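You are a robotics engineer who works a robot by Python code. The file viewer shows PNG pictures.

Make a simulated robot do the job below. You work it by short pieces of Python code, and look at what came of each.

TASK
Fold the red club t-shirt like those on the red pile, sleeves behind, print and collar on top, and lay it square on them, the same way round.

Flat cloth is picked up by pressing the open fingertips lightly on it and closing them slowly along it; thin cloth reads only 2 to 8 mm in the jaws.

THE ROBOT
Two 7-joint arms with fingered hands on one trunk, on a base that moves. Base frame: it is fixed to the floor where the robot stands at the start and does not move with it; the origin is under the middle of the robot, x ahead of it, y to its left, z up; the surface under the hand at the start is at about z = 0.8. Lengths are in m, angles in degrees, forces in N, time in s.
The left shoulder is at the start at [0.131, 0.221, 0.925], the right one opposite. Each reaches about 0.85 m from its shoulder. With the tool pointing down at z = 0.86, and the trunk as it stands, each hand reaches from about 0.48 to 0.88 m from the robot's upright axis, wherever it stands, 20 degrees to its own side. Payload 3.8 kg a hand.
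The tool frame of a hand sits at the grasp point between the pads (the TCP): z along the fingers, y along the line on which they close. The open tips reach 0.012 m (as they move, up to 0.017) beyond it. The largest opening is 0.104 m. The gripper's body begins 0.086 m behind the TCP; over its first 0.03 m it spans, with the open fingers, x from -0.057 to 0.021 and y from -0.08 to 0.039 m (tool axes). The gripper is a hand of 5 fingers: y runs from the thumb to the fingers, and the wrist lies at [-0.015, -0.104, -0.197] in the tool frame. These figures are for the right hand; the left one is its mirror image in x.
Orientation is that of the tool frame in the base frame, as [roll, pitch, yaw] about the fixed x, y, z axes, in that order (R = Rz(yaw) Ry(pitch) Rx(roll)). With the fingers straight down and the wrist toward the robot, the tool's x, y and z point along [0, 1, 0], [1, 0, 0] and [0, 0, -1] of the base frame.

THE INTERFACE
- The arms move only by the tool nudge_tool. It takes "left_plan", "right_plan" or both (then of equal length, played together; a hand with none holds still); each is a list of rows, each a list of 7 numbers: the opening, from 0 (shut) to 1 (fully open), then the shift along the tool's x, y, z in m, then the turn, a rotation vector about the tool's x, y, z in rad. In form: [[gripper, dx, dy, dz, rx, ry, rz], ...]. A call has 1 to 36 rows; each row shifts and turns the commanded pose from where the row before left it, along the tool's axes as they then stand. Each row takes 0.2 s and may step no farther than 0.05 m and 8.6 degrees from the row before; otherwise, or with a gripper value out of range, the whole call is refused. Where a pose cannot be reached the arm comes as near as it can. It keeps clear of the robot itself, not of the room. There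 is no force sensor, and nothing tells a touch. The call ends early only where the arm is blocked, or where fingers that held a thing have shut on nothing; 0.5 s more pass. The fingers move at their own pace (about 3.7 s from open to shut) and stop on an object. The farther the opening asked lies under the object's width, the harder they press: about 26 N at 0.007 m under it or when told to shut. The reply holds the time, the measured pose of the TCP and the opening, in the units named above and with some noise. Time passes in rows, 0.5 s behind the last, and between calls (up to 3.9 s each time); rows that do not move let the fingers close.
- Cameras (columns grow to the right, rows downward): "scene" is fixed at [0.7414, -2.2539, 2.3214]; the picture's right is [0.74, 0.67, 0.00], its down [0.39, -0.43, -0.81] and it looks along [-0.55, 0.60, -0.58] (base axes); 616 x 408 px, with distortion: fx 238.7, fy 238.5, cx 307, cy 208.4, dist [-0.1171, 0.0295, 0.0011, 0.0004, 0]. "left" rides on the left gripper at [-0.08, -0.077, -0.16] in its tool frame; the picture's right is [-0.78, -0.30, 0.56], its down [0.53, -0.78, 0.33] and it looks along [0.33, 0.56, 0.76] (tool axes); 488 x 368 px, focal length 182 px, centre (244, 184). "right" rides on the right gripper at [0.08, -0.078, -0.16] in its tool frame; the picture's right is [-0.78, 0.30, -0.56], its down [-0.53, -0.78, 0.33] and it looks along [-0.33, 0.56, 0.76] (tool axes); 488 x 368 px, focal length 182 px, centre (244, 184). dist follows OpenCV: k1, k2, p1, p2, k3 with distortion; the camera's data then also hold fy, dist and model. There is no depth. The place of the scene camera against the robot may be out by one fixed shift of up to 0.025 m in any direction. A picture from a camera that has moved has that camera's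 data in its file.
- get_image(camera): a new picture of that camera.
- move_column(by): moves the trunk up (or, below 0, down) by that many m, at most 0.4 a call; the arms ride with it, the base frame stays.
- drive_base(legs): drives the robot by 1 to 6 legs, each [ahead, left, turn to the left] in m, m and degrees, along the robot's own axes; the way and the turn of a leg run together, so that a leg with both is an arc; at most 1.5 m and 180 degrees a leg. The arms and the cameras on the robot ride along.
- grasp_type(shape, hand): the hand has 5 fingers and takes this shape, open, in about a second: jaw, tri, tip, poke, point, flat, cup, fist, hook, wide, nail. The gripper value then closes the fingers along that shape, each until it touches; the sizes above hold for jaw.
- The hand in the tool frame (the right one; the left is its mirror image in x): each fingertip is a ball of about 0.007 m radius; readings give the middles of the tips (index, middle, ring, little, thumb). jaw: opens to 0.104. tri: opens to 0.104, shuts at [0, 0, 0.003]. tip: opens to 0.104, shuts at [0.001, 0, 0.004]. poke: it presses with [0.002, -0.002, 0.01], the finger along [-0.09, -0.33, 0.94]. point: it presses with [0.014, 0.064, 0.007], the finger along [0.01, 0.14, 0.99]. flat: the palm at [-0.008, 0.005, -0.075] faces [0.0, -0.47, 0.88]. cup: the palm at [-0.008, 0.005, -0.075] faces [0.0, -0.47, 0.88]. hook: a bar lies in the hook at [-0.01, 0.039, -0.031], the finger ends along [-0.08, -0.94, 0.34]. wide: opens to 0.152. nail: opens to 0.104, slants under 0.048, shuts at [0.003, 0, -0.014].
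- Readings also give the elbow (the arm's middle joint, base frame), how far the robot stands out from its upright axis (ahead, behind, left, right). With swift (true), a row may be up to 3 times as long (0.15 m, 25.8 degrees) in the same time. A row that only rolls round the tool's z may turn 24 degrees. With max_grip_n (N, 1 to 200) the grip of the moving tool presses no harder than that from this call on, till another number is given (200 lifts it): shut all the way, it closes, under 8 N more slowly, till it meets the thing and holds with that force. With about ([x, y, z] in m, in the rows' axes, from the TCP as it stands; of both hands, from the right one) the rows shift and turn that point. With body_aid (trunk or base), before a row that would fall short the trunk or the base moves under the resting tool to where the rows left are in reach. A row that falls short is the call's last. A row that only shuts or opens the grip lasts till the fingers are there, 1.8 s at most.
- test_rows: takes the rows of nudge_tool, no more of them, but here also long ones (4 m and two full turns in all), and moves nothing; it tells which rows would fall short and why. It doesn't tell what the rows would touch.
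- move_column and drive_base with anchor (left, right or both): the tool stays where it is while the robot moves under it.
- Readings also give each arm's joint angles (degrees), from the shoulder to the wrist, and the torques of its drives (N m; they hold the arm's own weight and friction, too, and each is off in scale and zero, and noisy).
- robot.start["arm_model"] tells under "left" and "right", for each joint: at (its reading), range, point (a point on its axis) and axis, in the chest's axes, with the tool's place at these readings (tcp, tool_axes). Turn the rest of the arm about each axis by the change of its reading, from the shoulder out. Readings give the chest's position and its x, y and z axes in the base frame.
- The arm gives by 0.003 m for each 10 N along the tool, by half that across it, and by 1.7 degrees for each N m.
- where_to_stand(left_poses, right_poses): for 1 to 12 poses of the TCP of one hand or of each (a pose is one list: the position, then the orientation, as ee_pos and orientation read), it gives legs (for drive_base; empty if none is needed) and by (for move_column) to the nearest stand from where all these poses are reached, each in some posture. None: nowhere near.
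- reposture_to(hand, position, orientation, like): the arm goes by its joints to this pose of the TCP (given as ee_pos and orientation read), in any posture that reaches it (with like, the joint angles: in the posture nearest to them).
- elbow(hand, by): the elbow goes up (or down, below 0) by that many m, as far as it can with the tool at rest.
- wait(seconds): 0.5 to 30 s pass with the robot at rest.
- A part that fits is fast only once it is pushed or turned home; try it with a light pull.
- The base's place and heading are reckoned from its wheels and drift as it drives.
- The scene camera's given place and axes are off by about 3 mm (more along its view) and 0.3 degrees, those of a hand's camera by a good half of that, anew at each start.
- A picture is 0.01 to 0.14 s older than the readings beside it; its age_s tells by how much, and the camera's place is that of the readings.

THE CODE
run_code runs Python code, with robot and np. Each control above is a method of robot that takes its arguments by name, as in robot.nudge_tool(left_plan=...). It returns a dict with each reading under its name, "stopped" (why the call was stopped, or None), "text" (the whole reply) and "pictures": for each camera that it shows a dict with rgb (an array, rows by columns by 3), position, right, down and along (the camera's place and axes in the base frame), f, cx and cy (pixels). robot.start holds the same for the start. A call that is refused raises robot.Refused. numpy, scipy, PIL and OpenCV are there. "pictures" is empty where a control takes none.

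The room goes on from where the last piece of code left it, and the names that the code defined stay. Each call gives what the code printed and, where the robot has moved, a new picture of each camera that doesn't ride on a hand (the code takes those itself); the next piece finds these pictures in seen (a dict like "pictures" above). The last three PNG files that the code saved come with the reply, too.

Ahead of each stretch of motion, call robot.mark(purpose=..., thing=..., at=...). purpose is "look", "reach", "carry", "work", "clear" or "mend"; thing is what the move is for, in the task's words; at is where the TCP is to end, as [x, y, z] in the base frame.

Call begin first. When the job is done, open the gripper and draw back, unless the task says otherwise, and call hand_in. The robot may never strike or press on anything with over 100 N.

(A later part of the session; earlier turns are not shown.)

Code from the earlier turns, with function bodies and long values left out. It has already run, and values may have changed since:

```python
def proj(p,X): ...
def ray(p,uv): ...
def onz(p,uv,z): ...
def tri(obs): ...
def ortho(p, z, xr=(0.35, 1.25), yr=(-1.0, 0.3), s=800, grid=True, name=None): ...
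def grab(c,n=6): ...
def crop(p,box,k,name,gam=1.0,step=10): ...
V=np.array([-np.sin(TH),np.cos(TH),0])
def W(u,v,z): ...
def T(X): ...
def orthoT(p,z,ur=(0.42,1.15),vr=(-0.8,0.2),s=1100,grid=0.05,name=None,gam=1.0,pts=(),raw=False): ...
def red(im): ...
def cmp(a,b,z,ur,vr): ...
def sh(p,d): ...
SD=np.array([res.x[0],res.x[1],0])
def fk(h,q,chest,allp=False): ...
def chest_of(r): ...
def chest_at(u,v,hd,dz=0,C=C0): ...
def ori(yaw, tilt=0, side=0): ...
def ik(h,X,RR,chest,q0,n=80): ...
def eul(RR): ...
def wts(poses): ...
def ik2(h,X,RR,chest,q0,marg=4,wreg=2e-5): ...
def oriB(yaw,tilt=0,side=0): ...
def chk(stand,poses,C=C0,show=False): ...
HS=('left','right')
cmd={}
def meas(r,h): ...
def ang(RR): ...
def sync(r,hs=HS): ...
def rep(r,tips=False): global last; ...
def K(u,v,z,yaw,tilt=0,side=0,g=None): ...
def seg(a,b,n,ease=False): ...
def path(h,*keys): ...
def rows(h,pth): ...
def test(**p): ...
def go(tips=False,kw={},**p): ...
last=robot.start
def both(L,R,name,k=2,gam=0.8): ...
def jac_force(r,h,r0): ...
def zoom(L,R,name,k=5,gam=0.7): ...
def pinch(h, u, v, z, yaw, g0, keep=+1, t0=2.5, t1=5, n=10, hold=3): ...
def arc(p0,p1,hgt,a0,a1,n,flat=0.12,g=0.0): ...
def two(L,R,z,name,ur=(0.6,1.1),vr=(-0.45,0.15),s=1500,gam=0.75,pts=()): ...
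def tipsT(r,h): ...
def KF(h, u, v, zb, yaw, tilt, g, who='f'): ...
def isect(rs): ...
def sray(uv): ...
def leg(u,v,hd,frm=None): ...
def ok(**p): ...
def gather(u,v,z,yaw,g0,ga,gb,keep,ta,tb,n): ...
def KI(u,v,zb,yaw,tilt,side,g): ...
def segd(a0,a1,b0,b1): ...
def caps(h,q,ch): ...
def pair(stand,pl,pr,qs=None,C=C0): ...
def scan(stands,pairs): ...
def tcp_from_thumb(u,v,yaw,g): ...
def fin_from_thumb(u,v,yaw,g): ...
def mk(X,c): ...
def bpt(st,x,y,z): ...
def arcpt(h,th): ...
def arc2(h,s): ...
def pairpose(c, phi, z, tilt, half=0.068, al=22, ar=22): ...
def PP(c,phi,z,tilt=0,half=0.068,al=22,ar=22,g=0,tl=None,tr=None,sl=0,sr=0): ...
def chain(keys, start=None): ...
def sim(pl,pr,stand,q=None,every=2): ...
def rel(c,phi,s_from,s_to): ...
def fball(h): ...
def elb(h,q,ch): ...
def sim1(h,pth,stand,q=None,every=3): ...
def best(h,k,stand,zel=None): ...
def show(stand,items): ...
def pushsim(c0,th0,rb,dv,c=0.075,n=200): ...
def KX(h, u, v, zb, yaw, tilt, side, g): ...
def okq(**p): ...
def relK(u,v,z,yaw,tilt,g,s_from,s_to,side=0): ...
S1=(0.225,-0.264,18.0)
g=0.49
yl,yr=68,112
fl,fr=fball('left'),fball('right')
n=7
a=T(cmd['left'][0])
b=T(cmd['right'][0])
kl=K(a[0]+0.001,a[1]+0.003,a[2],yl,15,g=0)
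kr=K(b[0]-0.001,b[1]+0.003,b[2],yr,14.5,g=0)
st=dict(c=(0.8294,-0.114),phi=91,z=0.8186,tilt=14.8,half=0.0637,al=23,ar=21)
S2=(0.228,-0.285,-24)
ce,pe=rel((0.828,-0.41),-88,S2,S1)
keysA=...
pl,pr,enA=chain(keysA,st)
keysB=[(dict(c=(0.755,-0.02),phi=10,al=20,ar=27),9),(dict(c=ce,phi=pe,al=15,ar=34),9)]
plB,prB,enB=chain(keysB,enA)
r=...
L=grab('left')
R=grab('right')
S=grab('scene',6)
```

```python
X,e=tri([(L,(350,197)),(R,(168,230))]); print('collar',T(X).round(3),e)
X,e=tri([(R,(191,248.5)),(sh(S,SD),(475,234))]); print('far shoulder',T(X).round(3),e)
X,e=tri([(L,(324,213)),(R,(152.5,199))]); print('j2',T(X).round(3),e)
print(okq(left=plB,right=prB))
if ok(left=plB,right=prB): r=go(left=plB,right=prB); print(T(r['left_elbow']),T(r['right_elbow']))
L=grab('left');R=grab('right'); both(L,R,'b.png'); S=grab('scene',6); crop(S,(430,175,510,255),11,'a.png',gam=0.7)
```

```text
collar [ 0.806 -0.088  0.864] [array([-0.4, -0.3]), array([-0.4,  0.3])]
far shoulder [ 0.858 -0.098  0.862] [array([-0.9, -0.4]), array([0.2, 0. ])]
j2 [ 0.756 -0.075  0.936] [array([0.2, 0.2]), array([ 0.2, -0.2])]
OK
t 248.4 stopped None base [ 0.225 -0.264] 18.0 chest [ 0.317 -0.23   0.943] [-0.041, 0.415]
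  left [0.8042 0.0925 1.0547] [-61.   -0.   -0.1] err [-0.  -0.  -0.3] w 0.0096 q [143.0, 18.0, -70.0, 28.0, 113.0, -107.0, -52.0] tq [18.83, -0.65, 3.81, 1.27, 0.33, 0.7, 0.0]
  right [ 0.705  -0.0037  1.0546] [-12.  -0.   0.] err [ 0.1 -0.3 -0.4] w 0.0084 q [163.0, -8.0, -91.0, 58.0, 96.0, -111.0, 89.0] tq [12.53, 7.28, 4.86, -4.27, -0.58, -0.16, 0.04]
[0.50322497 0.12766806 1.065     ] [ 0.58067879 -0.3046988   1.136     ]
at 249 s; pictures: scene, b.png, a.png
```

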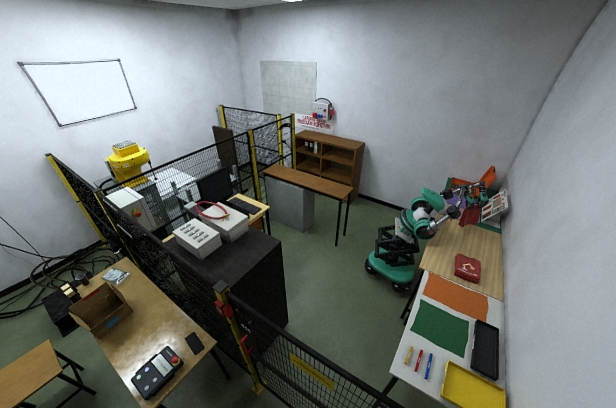

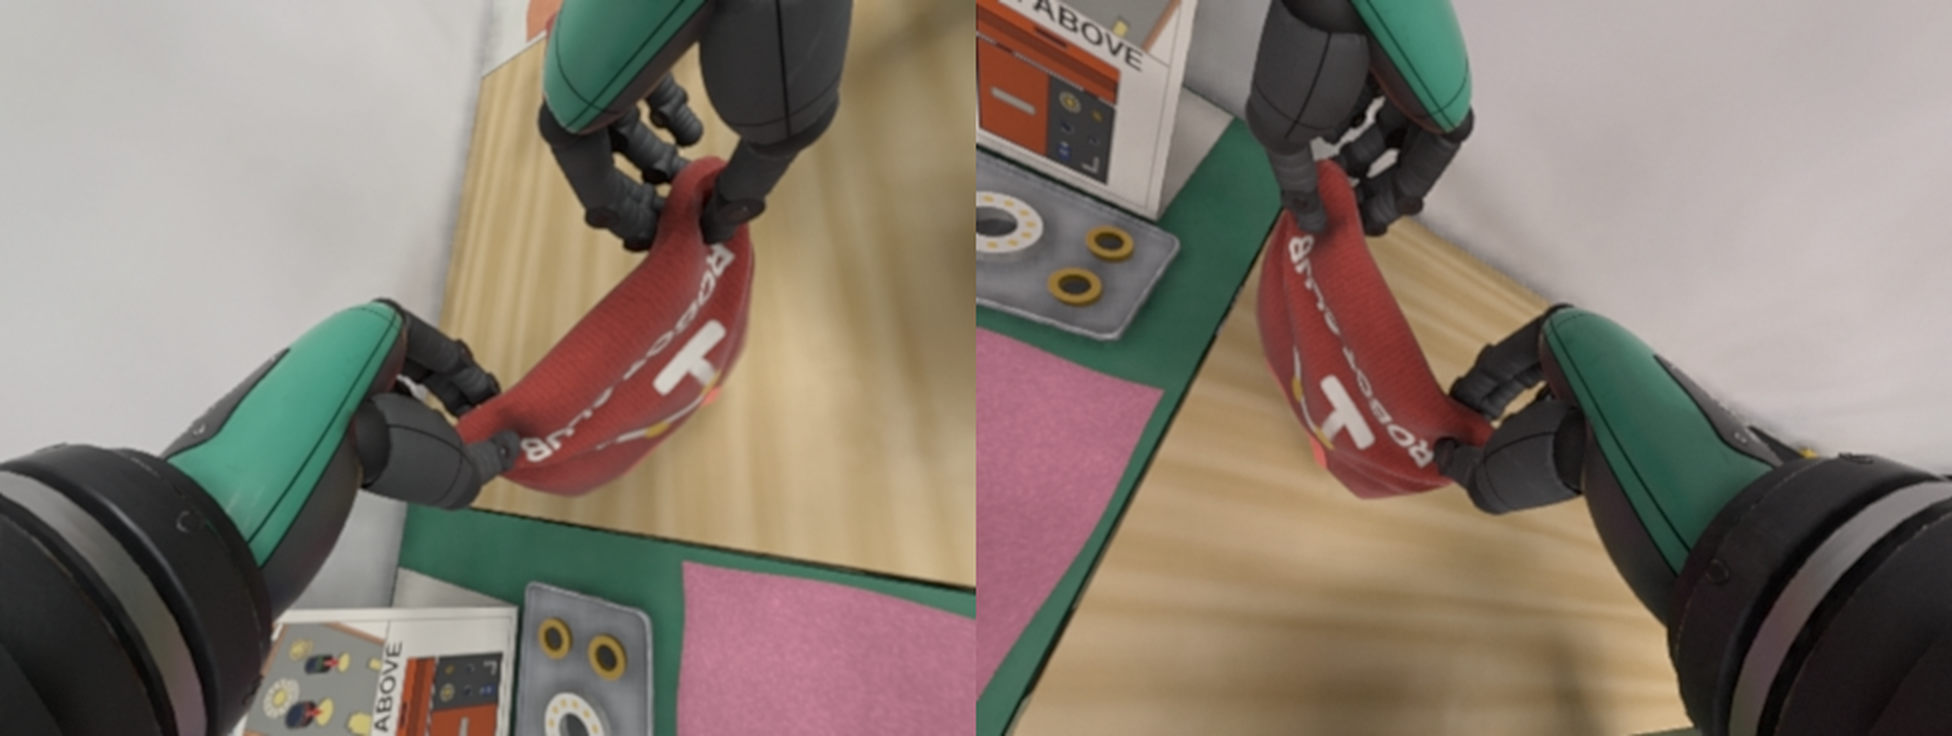

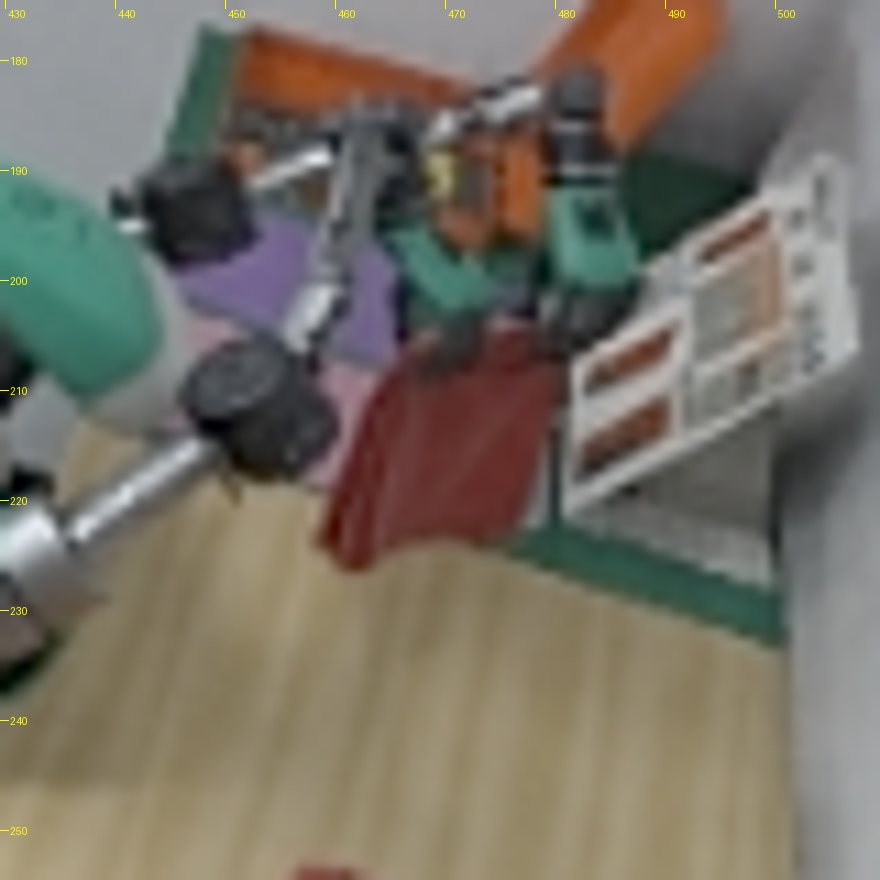

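```python
S2=(0.228,-0.262,-23.5)
lg=leg(*S2); print(lg)
r=robot.drive_base(legs=[lg]); sync(r); rep(r); print(T(r['left_elbow']),T(r['right_elbow']))
L=grab('left');R=grab('right'); both(L,R,'b.png'); S=grab('scene',8); crop(S,(435,215,505,290),12,'a.png',gam=0.6,step=5)
two(L,R,0.853,'c.png',ur=(0.66,1.0),vr=(-0.76,-0.30),s=2000)
```

```text
[0.0030044613154221983, 0.002127033809001856, -41.45]
t 252.2 stopped None base [ 0.229 -0.257] -25.5 chest [ 0.316 -0.299  0.943] [-0.042, 0.415]
  left [ 0.8919 -0.3958  1.0548] [-1.041e+02 -1.000e-01 -1.000e-01] err [0. 0. 0.] w 0.0096 q [143.0, 18.0, -70.0, 28.0, 113.0, -107.0, -52.0] tq [18.22, -0.87, 4.13, 1.08, 0.36, 0.63, -0.07]
  right [ 0.7541 -0.3984  1.0545] [-55.   -0.    0.1] err [0. 0. 0.] w 0.0084 q [163.0, -8.0, -91.0, 58.0, 96.0, -111.0, 89.0] tq [12.59, 6.93, 4.58, -4.19, -0.56, -0.15, 0.04]
[ 0.69630226 -0.16368439  1.065     ] [ 0.45813887 -0.53306659  1.1361    ]
at 254 s; pictures: scene, b.png, a.png, c.png
```

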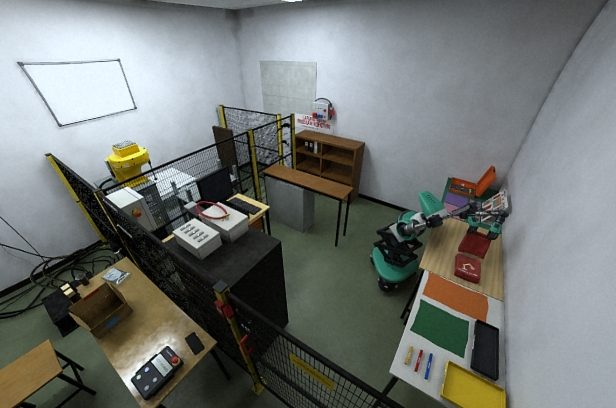

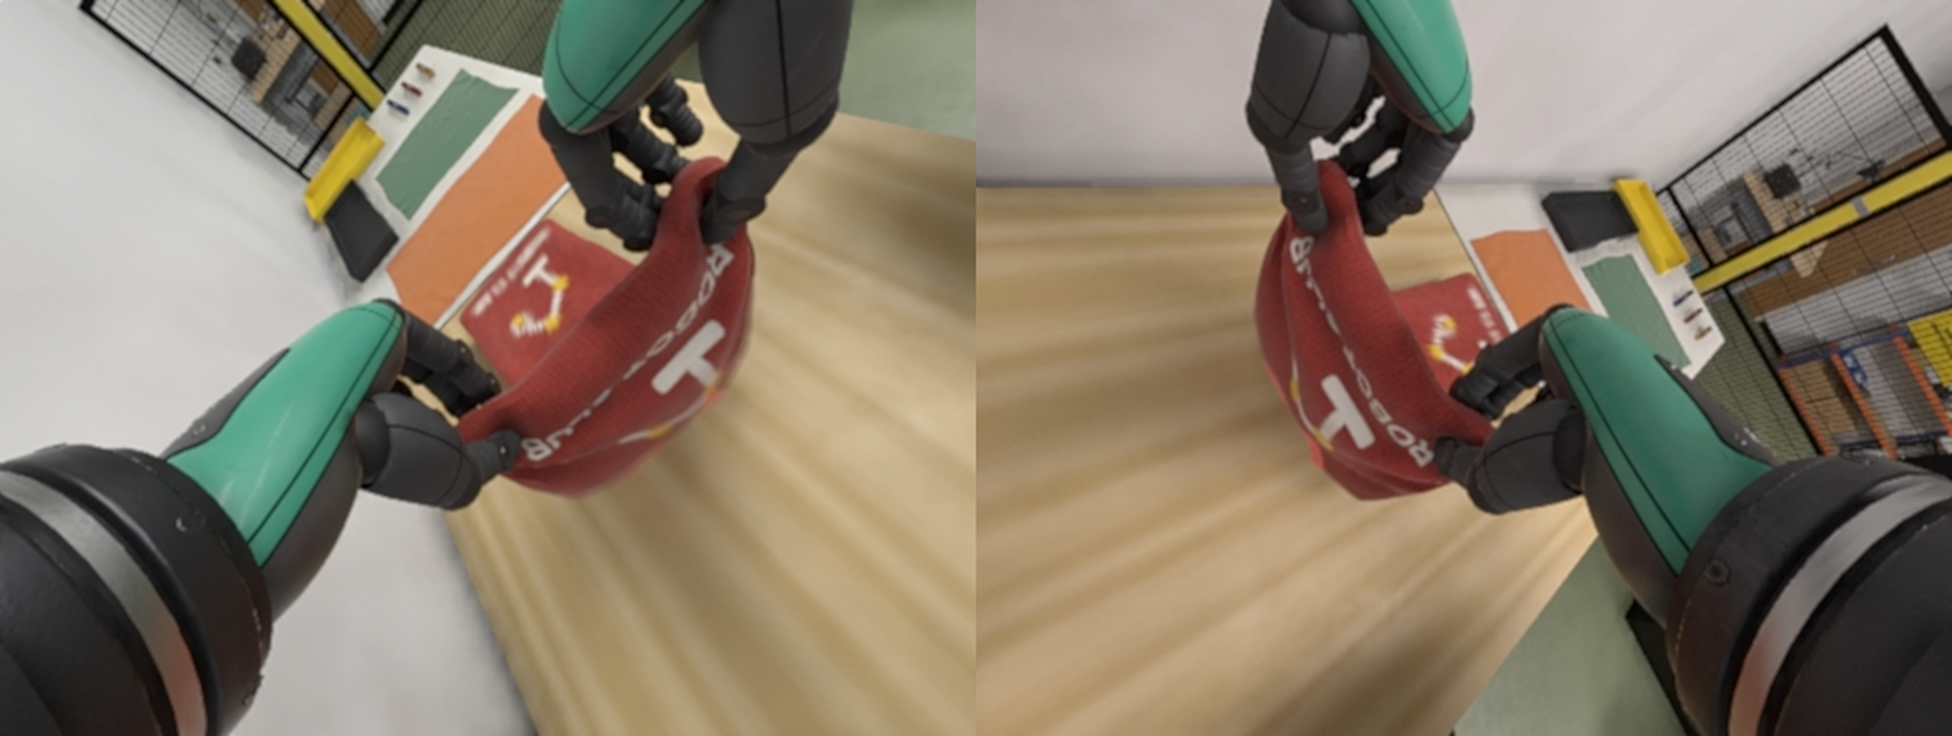

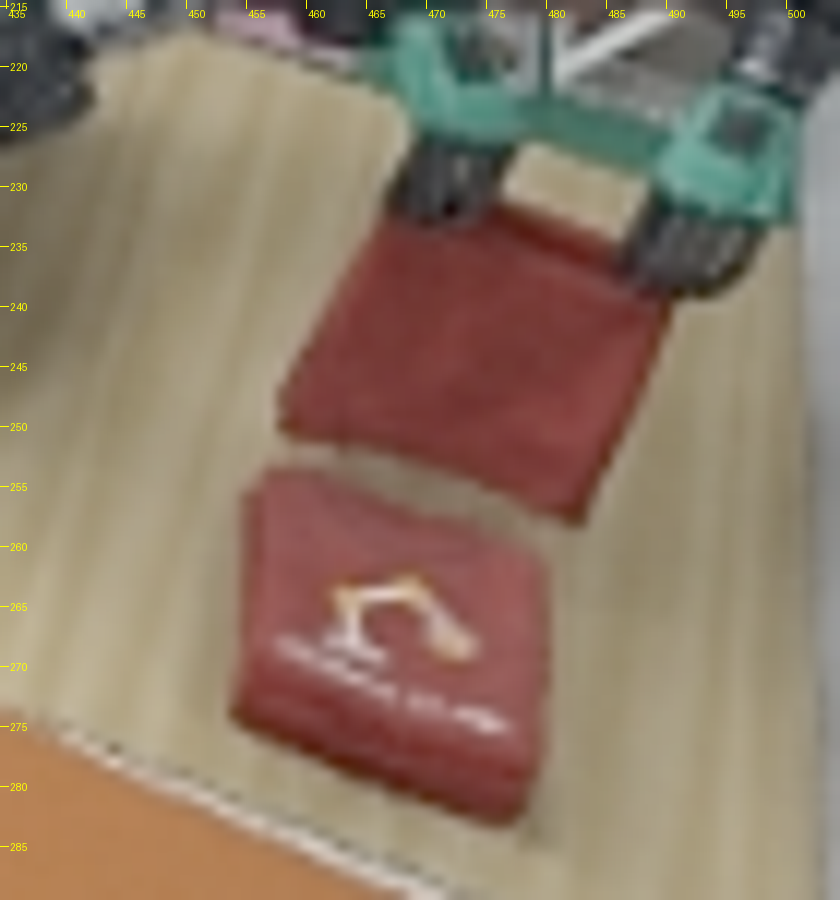

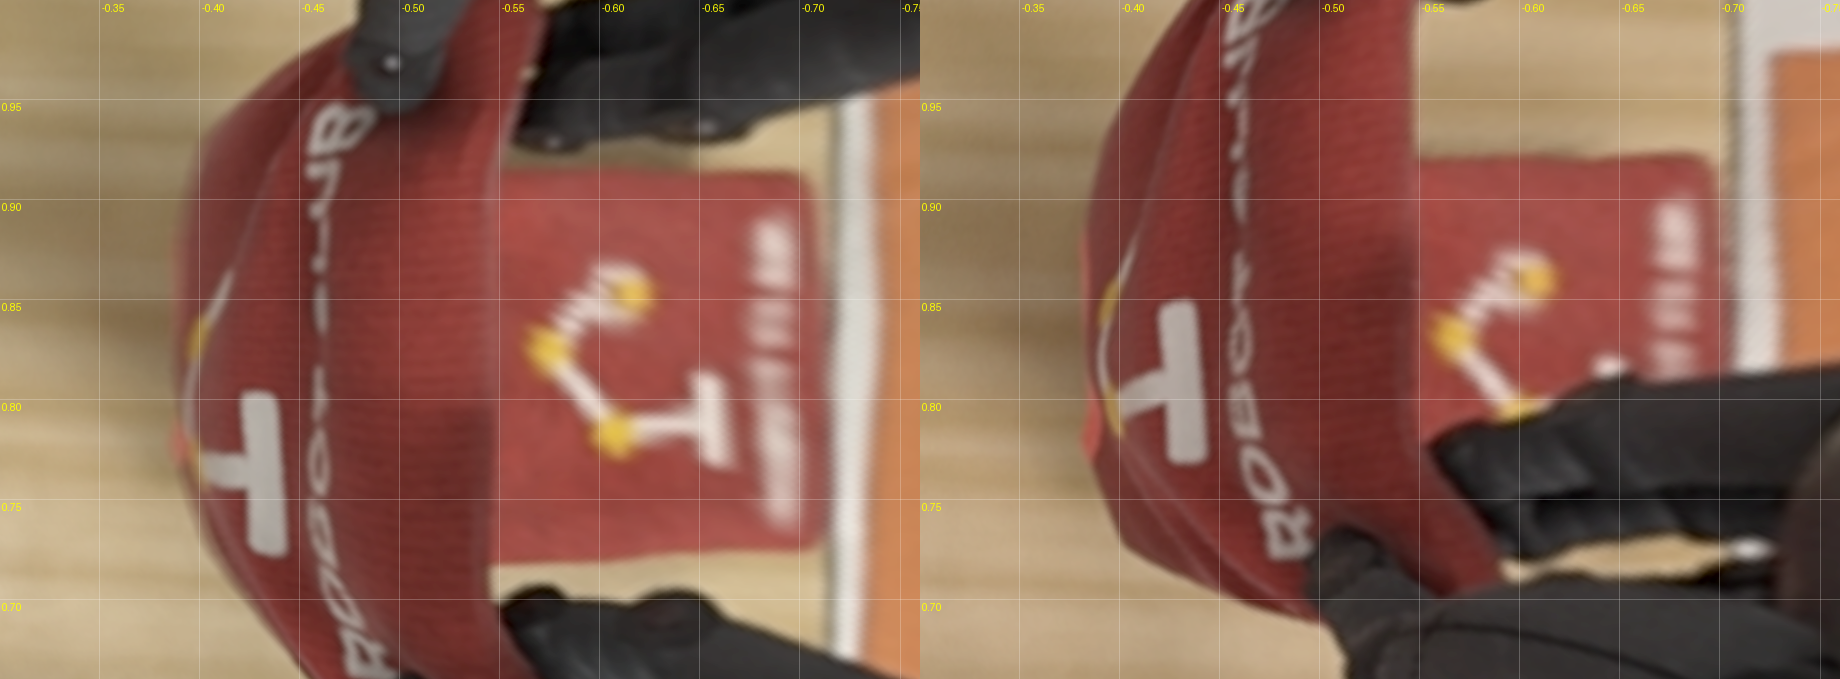

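```python
Sx=sh(S,SD)
pj={'j1':((281,141.5),None,(463.5,264.6)),'j2':((275.5,161.5),(230.5,176),(468.5,263.8)),'j3':((259.5,160),(235.5,161),(472.5,268.3))}
offs=[]
for k,(a,b,c) in pj.items():
    A=T(onz(L,a,0.855)); B=T(onz(R,b,0.855)) if b else A; Cc=T(onz(Sx,c,0.855)); print(k,A.round(3),B.round(3),Cc.round(3)); offs.append((A+B)/2-Cc)
off=np.mean(offs,0); print(off)
St=sh(Sx,W(*off))
def onv(p,px,v):
    d=ray(p,px); return T(p['position']+d*(v-p['position']@V)/(d@V))
for v in (-0.40,-0.42,-0.44):
    print(v,onv(St,(457.5,250.5),v).round(3),onv(St,(482.8,258.3),v).round(3),onv(St,(466.5,233),v).round(3),onv(St,(490.5,240),v).round(3))
X,e=tri([(R,(195,249)),(St,(457.5,249))]); print('near corner',T(X).round(3),e)
X,e=tri([(L,(288,248)),(St,(482.8,257))]); print('far corner',T(X).round(3),e)
X,e=tri([(L,(358,198)),(R,(173,233))]); print('near collar tip',T(X).round(3),e)
X,e=tri([(L,(327,217)),(R,(160.5,196))]); print('j2',T(X).round(3),e)
```

```text
j1 [ 0.782 -0.603  0.855] [ 0.782 -0.603  0.855] [ 0.795 -0.578  0.855]
j2 [ 0.826 -0.572  0.855] [ 0.829 -0.567  0.855] [ 0.833 -0.545  0.855]
j3 [ 0.851 -0.612  0.855] [ 0.861 -0.605  0.855] [ 0.867 -0.581  0.855]
[-0.00986787 -0.02558865  0.        ]
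-0.4 [ 0.73  -0.4    0.814] [ 0.939 -0.4    0.83 ] [ 0.729 -0.4    1.024] [ 0.916 -0.4    1.036]
-0.42 [ 0.726 -0.42   0.83 ] [ 0.933 -0.42   0.846] [ 0.726 -0.42   1.038] [ 0.91  -0.42   1.049]
-0.44 [ 0.723 -0.44   0.845] [ 0.928 -0.44   0.861] [ 0.722 -0.44   1.051] [ 0.905 -0.44   1.063]
near corner [ 0.722 -0.413  0.84 ] [array([0. , 0.1]), array([0., 0.])]
far corner [ 0.932 -0.405  0.847] [array([ 0., -0.]), array([0., 0.])]
near collar tip [ 0.771 -0.395  0.826] [array([0.3, 0.3]), array([ 0.4, -0.1])]
j2 [ 0.836 -0.384  0.899] [array([0.8, 1.1]), array([ 1.3, -0.4])]
at 254 s; pictures: none, as the robot has not moved
```

```python
def cur_pair():
    a=T(cmd['left'][0]);b=T(cmd['right'][0]); d=a-b; phi=np.degrees(np.arctan2(-d[0],d[1]))
    return dict(c=((a[0]+b[0])/2,(a[1]+b[1])/2),phi=phi,z=(a[2]+b[2])/2,tilt=(ang(cmd['left'][1])[1]+ang(cmd['right'][1])[1])/2,half=np.hypot(d[0],d[1])/2,al=phi-ang(cmd['left'][1])[0],ar=ang(cmd['right'][1])[0]-phi)
st=cur_pair(); print(st)
pl,pr,en=chain([(dict(c=(0.817,-0.412),z=1.025,phi=-89,half=0.07,al=16,ar=32),4)],st)
S3=(0.229,-0.417,-25.5)
st3={**en,'c':(0.817,-0.572)}
pl2,pr2,en2=chain([(dict(c=(0.819,-0.63),z=0.965,tilt=-3),4),(dict(c=(0.823,-0.675),z=0.89,tilt=-8,al=17,ar=30),5),(dict(c=(0.823,-0.72),tilt=8),2)],st3)
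q=sim(pl,pr,(0.229,-0.257,-25.5),every=3); q=sim(pl2,pr2,S3,q,every=2)
if ok(left=pl,right=pr):
    r=go(left=pl,right=pr)
    lg=leg(*S3); print(lg)
    r=robot.drive_base(legs=[lg]); sync(r); rep(r); print(T(r['left_elbow']),T(r['right_elbow']))
L=grab('left');R=grab('right'); both(L,R,'b.png'); S=grab('scene',8); crop(S,(435,225,505,295),12,'a.png',gam=0.6,step=5)
two(L,R,0.86,'c.png',ur=(0.66,1.0),vr=(-0.76,-0.36),s=2200)
```

```text
{'c': (np.float64(0.8229815497798554), np.float64(-0.3971421832567617)), 'phi': np.float64(-88.92125126336659), 'z': np.float64(1.05465), 'tilt': np.float64(-0.04999992384560346), 'half': np.float64(0.0689414606749813), 'al': np.float64(15.128923269647217), 'ar': np.float64(33.97125126336658)}
0 [ 142   19  -70   31  113 -106  -51] e 0 el [ 0.7  -0.16  1.06] [ 163   -7  -91   60   96 -111   90] e 0 el [ 0.46 -0.54  1.13] 15
3 [ 138   22  -69   39  114 -102  -48] e 0 el [ 0.71 -0.15  1.04] [ 161   -3  -92   67   97 -110   95] e 0 el [ 0.46 -0.56  1.13] 15
0 [ 137   21  -70   40  113 -101  -48] e 0 el [ 0.71 -0.31  1.04] [ 160    0  -93   72   96 -108   97] e 0 el [ 0.46 -0.74  1.13] 14
2 [134  18 -72  40 112 -97 -48] e 0 el [ 0.71 -0.33  1.03] [ 157    6  -94   79   95 -105   98] e 0 el [ 0.45 -0.77  1.12] 10
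4 [132  15 -73  38 110 -95 -49] e 0 el [ 0.71 -0.35  1.02] [ 154   10  -96   83   95 -103   99] e 0 el [ 0.45 -0.79  1.1 ] 6
6 [130  12 -75  36 109 -93 -50] e 0 el [ 0.71 -0.37  1.01] [ 151   14  -98   87   94 -100  100] e 0 el [ 0.45 -0.81  1.09] 1
8 [129   8 -76  31 107 -92 -52] e 0 el [ 0.7  -0.39  1.  ] [148  17 -99  89  93 -98 101] e 0 el [ 0.45 -0.83  1.08] -4
10 [124   8 -70  31 113 -82 -55] e 0 el [ 0.71 -0.39  0.98] [ 152   20 -105   99   80  -97  106] e 0 el [ 0.43 -0.84  1.09] 29
t 255.0 stopped None base [ 0.229 -0.257] -25.5 chest [ 0.316 -0.298  0.943] [-0.042, 0.415]
  left [ 0.8869 -0.4105  1.025 ] [-105.    -0.2    0. ] err [-0.1  0.3  0. ] w 0.0096 q [138.0, 22.0, -69.0, 40.0, 113.0, -102.0, -47.0] tq [18.32, -1.19, 5.3, 0.56, 0.32, 0.66, -0.11]
  right [ 0.7474 -0.4128  1.0254] [-56.8   0.1  -0.3] err [0.4 0.4 0.4] w 0.0084 q [161.0, -3.0, -92.0, 68.0, 96.0, -110.0, 96.0] tq [12.29, 5.98, 5.2, -4.11, -0.49, -0.29, 0.05]
[0.06882965977580953, -0.14487368569350695, 0.04999999999999716]
t 257.1 stopped None base [ 0.231 -0.42 ] -25.5 chest [ 0.318 -0.457  0.943] [-0.042, 0.415]
  left [ 0.888  -0.5701  1.0253] [-1.05e+02 -1.00e-01 -0.00e+00] err [0. 0. 0.] w 0.0096 q [138.0, 22.0, -69.0, 40.0, 113.0, -102.0, -47.0] tq [18.46, -0.54, 5.3, 1.13, 0.27, 0.77, -0.1]
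  right [ 0.7488 -0.5722  1.0249] [-56.9  -0.   -0.3] err [0. 0. 0.] w 0.0084 q [161.0, -3.0, -91.0, 68.0, 96.0, -110.0, 96.0] tq [12.85, 5.48, 5.26, -4.21, -0.52, -0.33, 0.02]
[ 0.71336434 -0.30485625  1.0411    ] [ 0.45989016 -0.72036036  1.131     ]
at 260 s; pictures: scene, b.png, a.png, c.png
```

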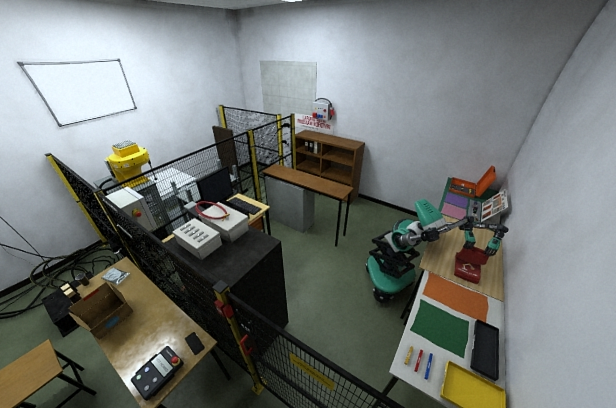

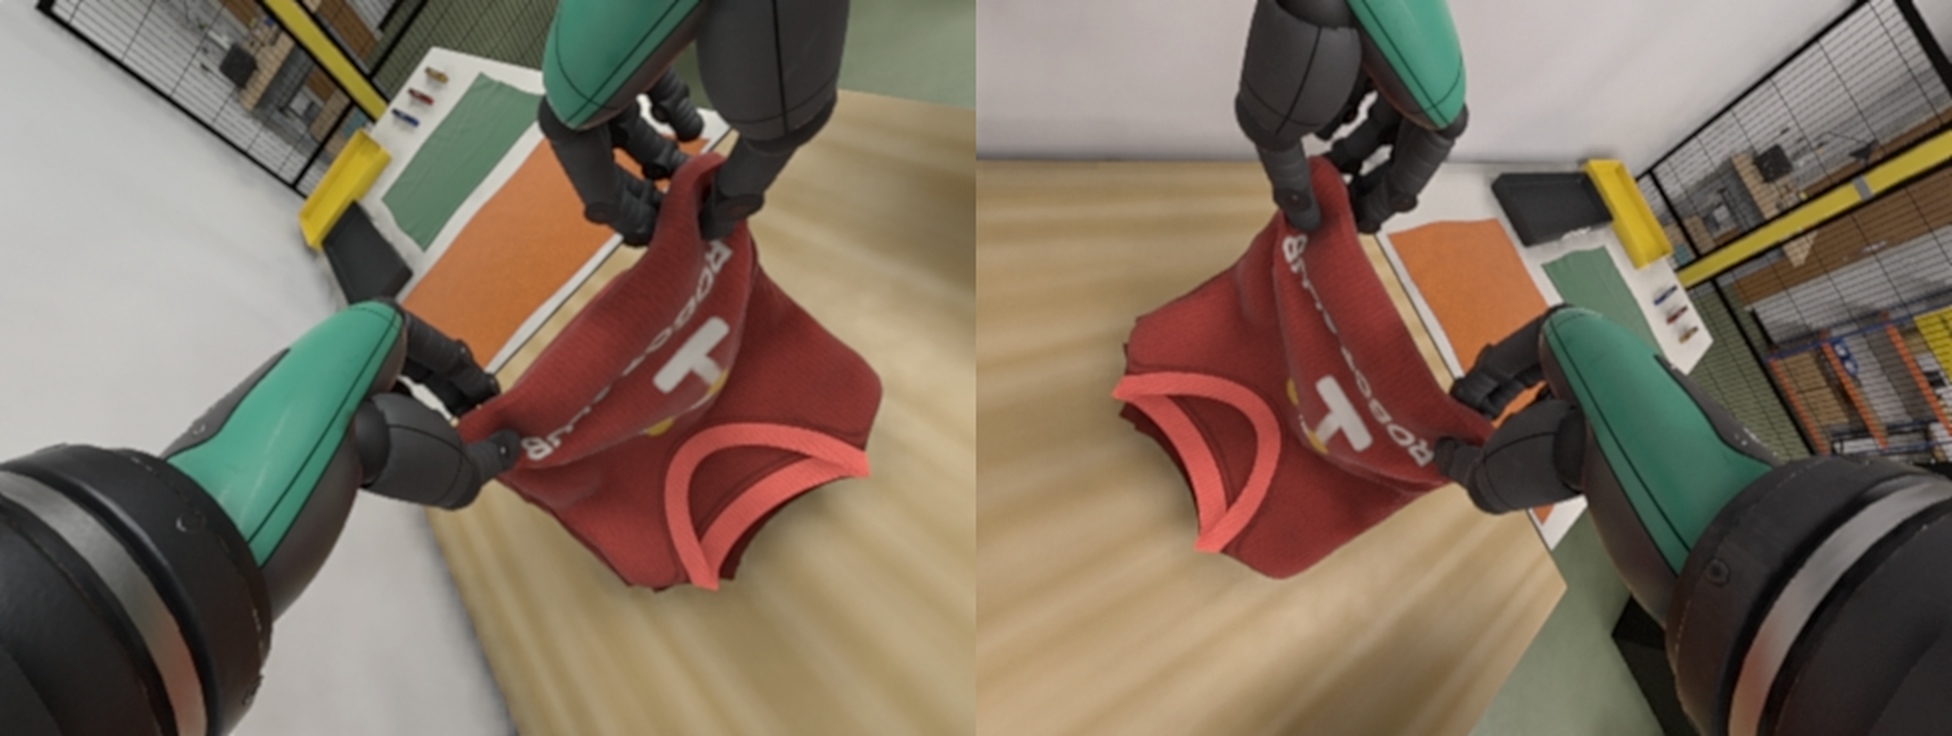

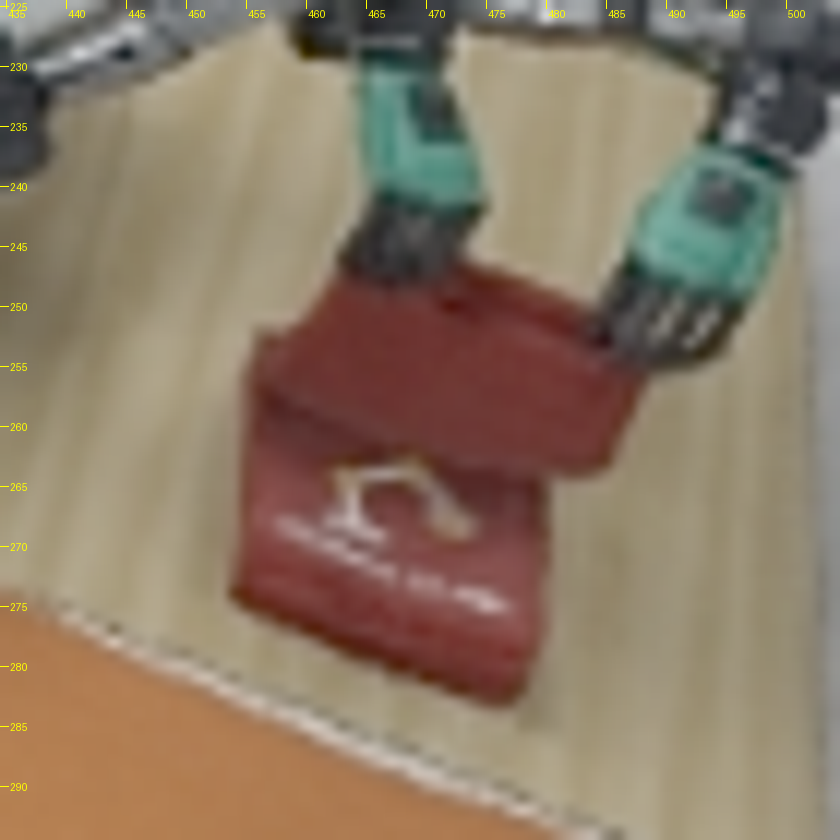

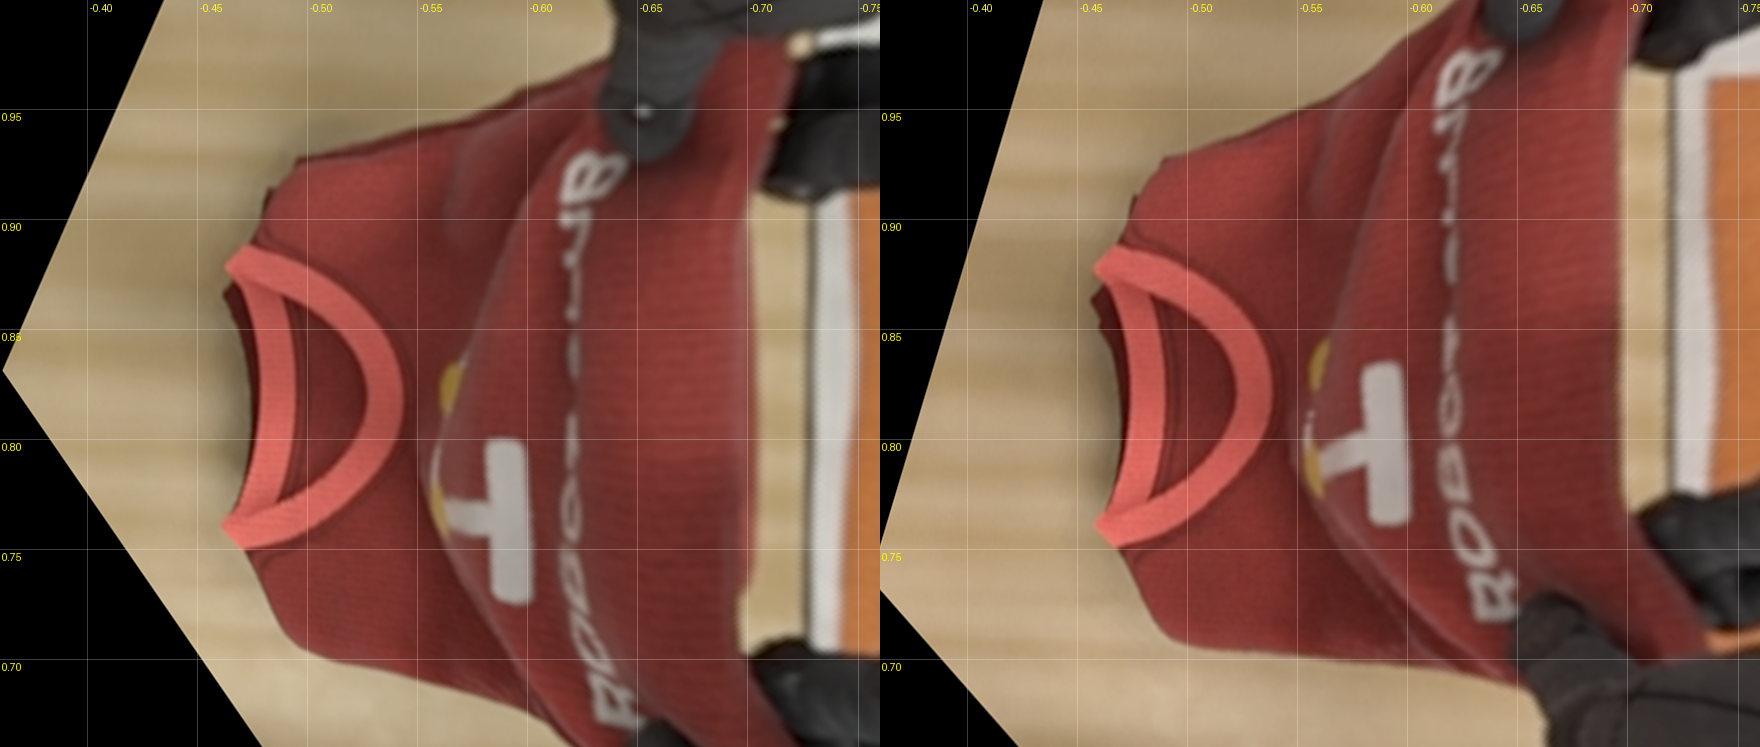

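```python
st=cur_pair()
pl,pr,en=chain([(dict(c=(0.82,-0.627),z=0.96,tilt=-2,al=17),6),(dict(c=(0.823,-0.668),z=0.893,tilt=-5,al=19,ar=31,half=0.071,phi=-88.5),7)],st)
S3=(0.231,-0.42,-25.5)
q=sim(pl,pr,S3,every=4)
if ok(left=pl,right=pr): r=go(left=pl,right=pr); print(T(r['left_elbow']),T(r['right_elbow']))
L=grab('left');R=grab('right'); both(L,R,'b.png'); S=grab('scene',8); crop(S,(435,225,505,295),12,'a.png',gam=0.6,step=5)
pts=[tipsT(last,h)[i] for h in HS for i in (0,1,2,4)]
two(L,R,0.875,'c.png',ur=(0.66,1.0),vr=(-0.78,-0.42),s=2400,pts=pts)
```

```text
0 [ 136   23  -69   42  113 -101  -47] e 0 el [ 0.72 -0.31  1.03] [ 160   -2  -92   70   96 -109   97] e 0 el [ 0.46 -0.73  1.13] 14
4 [132  20 -70  43 111 -97 -48] e 0 el [ 0.72 -0.33  1.02] [ 156    6  -94   80   94 -105  100] e 0 el [ 0.46 -0.78  1.11] 12
8 [129  17 -72  41 110 -94 -49] e 0 el [ 0.72 -0.34  1.  ] [ 152   12  -96   87   93 -102  101] e 0 el [ 0.45 -0.8   1.1 ] 10
12 [127  13 -74  38 108 -91 -52] e 0 el [ 0.72 -0.37  0.99] [149  16 -99  91  91 -98 102] e 0 el [ 0.45 -0.83  1.08] 8
t 264.6 stopped None base [ 0.231 -0.42 ] -25.5 chest [ 0.318 -0.458  0.942] [-0.042, 0.415]
  left [ 0.8935 -0.6667  0.8937] [-1.072e+02 -5.100e+00  1.000e-01] err [-0.5 -0.5  0.7] w 0.0096 q [126.0, 12.0, -71.0, 37.0, 106.0, -92.0, -51.0] tq [19.66, 0.44, 4.84, 0.33, -0.18, 0.7, -0.19]
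  right [ 0.7523 -0.6708  0.8935] [-57.5  -4.6   0.1] err [ 0.2 -0.9  0.5] w 0.0084 q [149.0, 17.0, -99.0, 92.0, 90.0, -98.0, 102.0] tq [13.44, 1.81, 6.33, -3.1, -0.16, -0.48, -0.01]
[ 0.71593324 -0.36775809  0.988     ] [ 0.4509307  -0.82712729  1.0811    ]
at 265 s; pictures: scene, b.png, a.png, c.png
```

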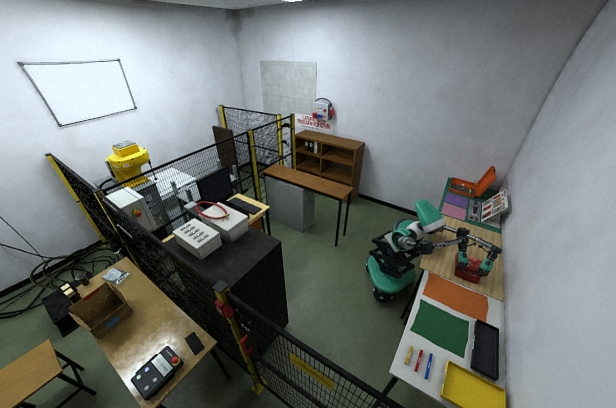

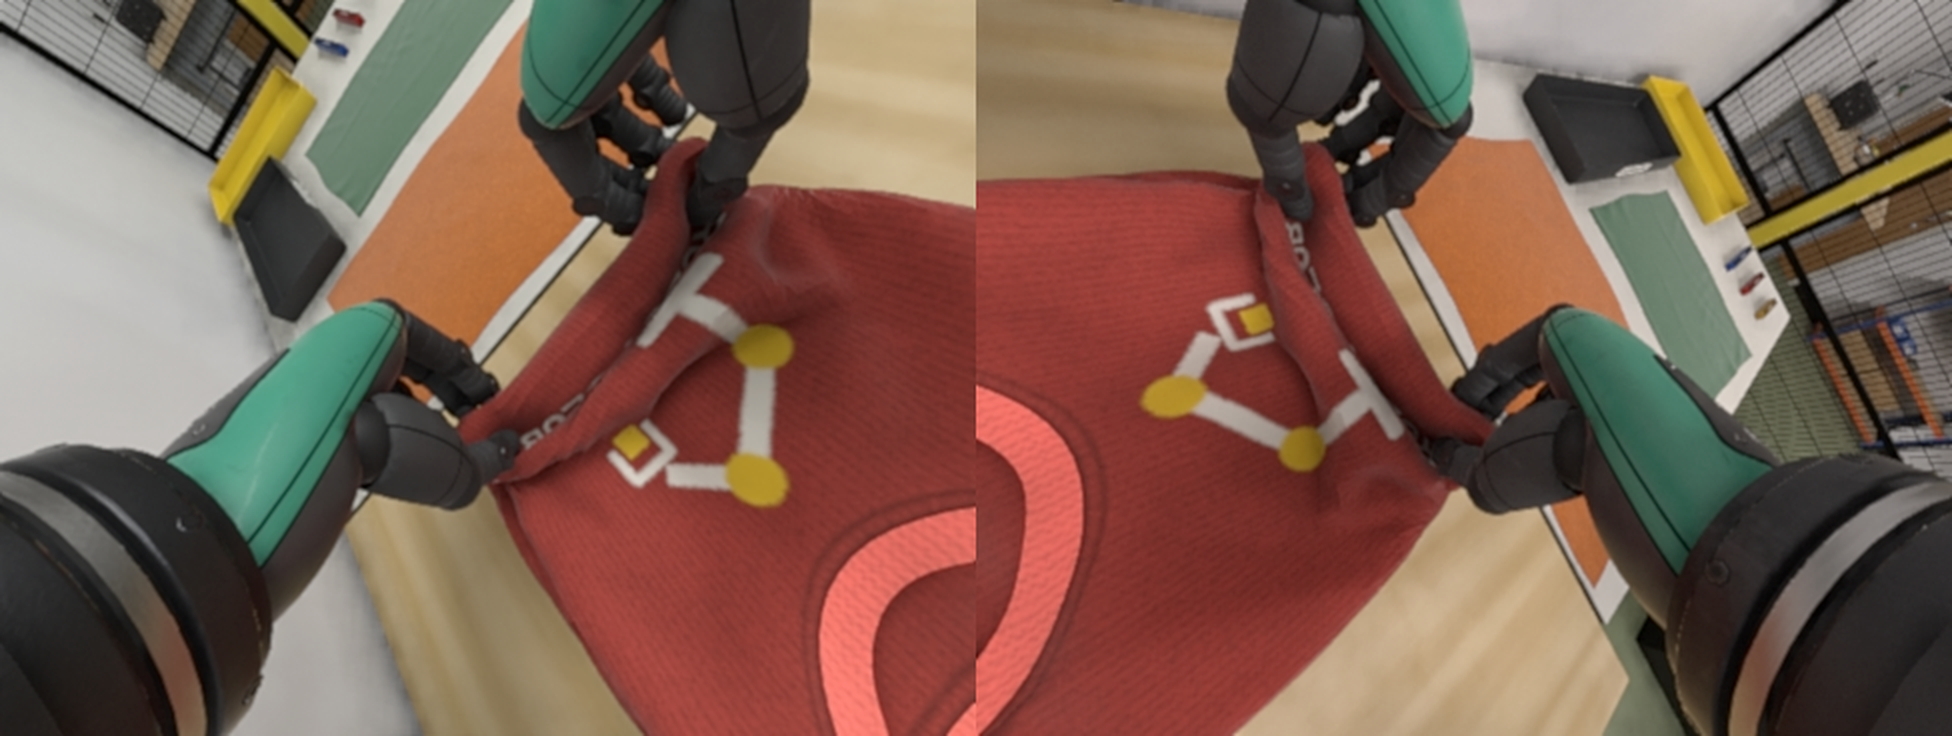

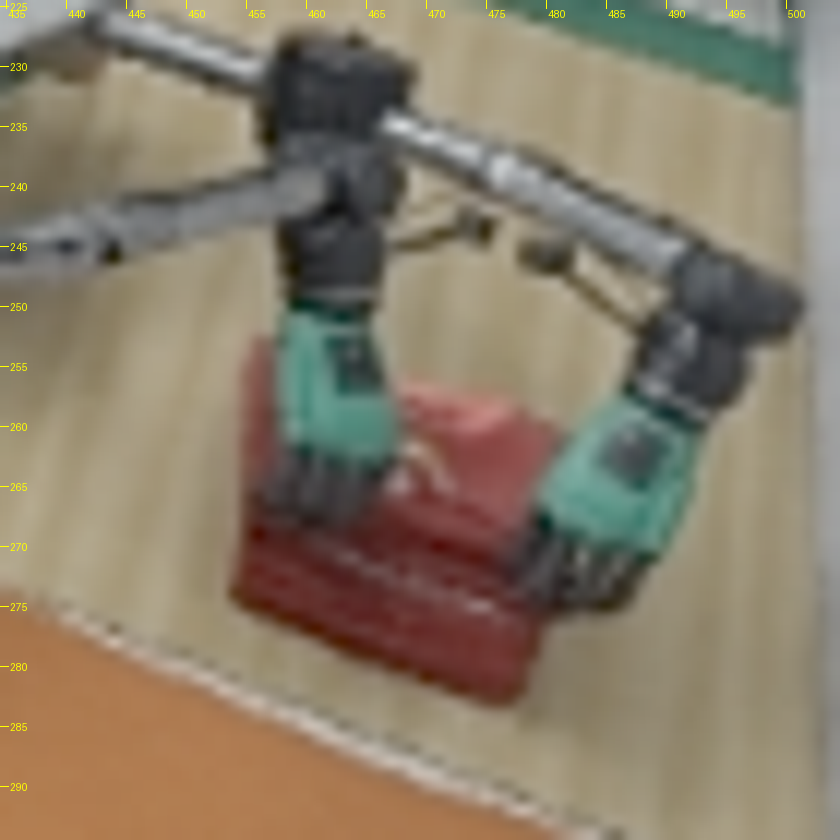

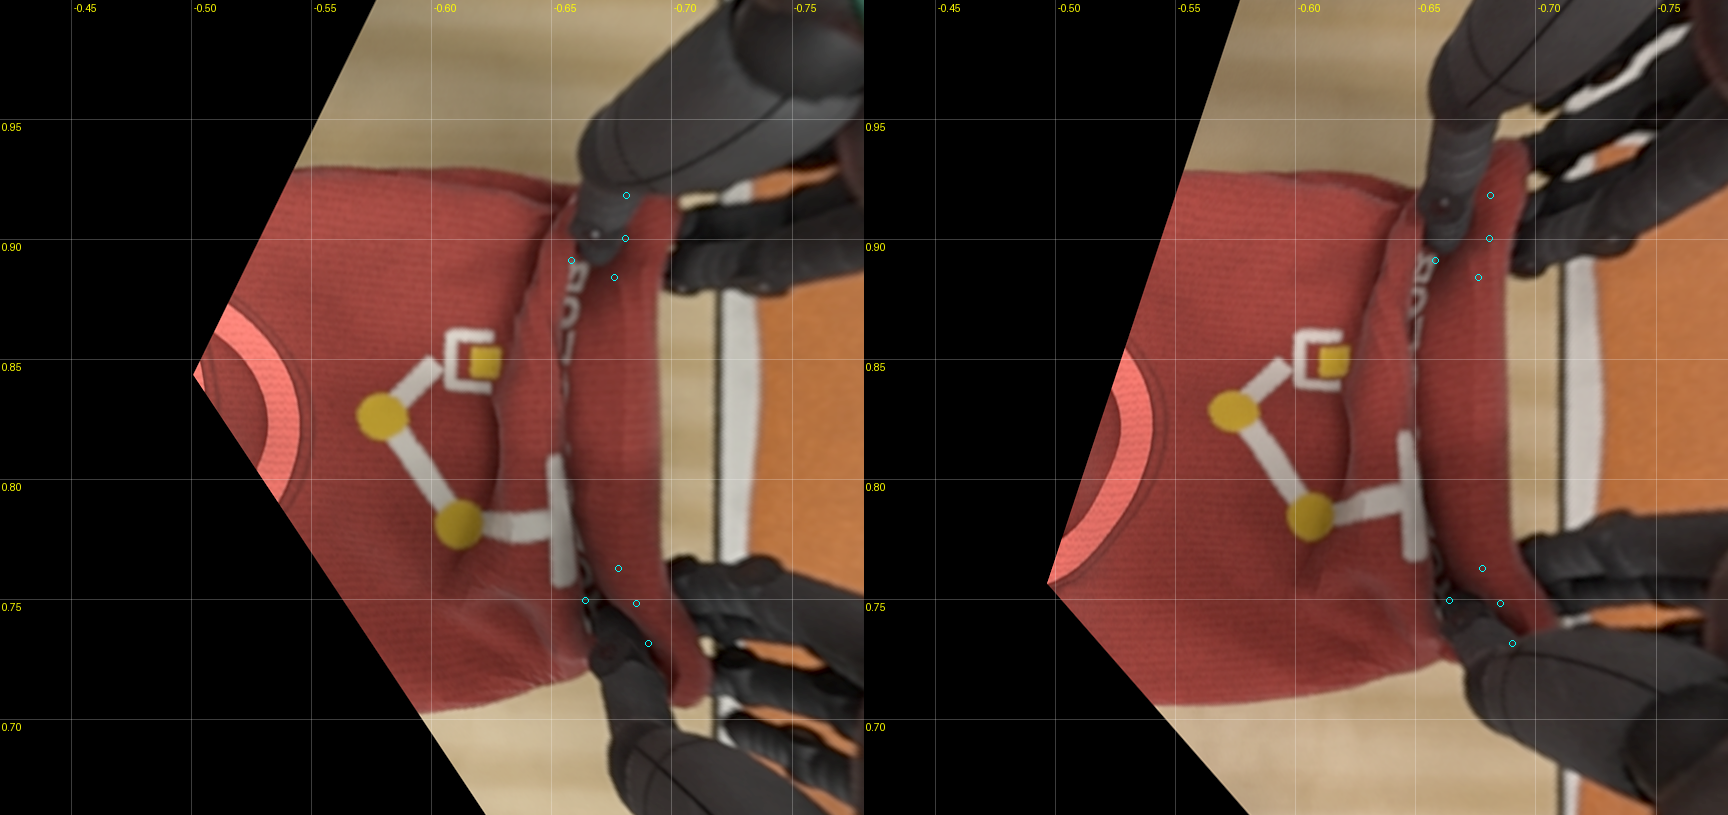

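```python
kl=K(0.897,-0.676,0.886,-106,-5,g=0); kr=K(0.750,-0.679,0.886,-60,-5,g=0)
pl=path('left',(kl,3)); pr=path('right',(kr,3))
n=8
for i in range(1,n+1):
    s=i/n
    pl.append(KF('left',0.897+0.002*s,-0.666-0.014*s,0.885-0.001*s,-106+2*s,-5+13*s,0.12+0.30*s,'t'))
    pr.append(KF('right',0.746-0.002*s,-0.670-0.014*s,0.885-0.001*s,-60-3*s,-5+13*s,0.12+0.30*s,'t'))
q=sim(pl,pr,S3,every=3)
if ok(left=pl,right=pr): r=go(left=pl,right=pr); print(T(r['left_elbow']),T(r['right_elbow']))
L=grab('left');R=grab('right'); both(L,R,'b.png'); S=grab('scene',8); crop(S,(435,225,505,295),12,'a.png',gam=0.6,step=5)
pts=[tipsT(last,h)[i] for h in HS for i in (0,1,2,4)]
two(L,R,0.875,'c.png',ur=(0.66,1.0),vr=(-0.78,-0.42),s=2400,pts=pts)
```

```text
0 [126  12 -71  37 105 -91 -51] e 0 el [ 0.72 -0.37  0.99] [149  16 -99  91  91 -98 103] e 0 el [ 0.45 -0.83  1.08] 8
3 [125  11 -71  37 106 -89 -50] e 0 el [ 0.71 -0.38  0.98] [ 149   17 -101   92   89  -98  104] e 0 el [ 0.45 -0.83  1.08] 2
6 [124  12 -69  39 107 -86 -49] e 0 el [ 0.72 -0.37  0.98] [ 150   17 -102   94   86  -99  106] e 0 el [ 0.45 -0.83  1.08] 6
9 [122  14 -67  41 109 -82 -49] e 0 el [ 0.72 -0.36  0.97] [ 152   16 -104   95   83 -100  108] e 0 el [ 0.45 -0.83  1.09] 10
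10 [121  14 -66  42 109 -81 -49] e 0 el [ 0.72 -0.36  0.96] [ 152   16 -105   96   82 -100  109] e 0 el [ 0.45 -0.83  1.09] 12
t 268.0 stopped None base [ 0.231 -0.42 ] -25.5 chest [ 0.318 -0.457  0.943] [-0.042, 0.415]
  left [ 0.8924 -0.7086  0.8913] [-103.7    7.9    0. ] err [ 0.4 -0.3  0.2] w 0.0441 q [122.0, 14.0, -69.0, 41.0, 111.0, -80.0, -49.0] tq [20.65, -0.72, 6.01, 1.46, 0.64, 0.55, -0.02]
  right [ 0.7572 -0.7091  0.8912] [-62.9   7.9   0.1] err [-0.1  0.8  0.1] w 0.0429 q [151.0, 17.0, -104.0, 96.0, 81.0, -100.0, 109.0] tq [14.03, 1.95, 6.45, -3.96, -0.78, -0.25, 0.05]
[ 0.72235027 -0.35882155  0.9689    ] [ 0.44577481 -0.82644408  1.0881    ]
at 268 s; pictures: scene, b.png, a.png, c.png
```

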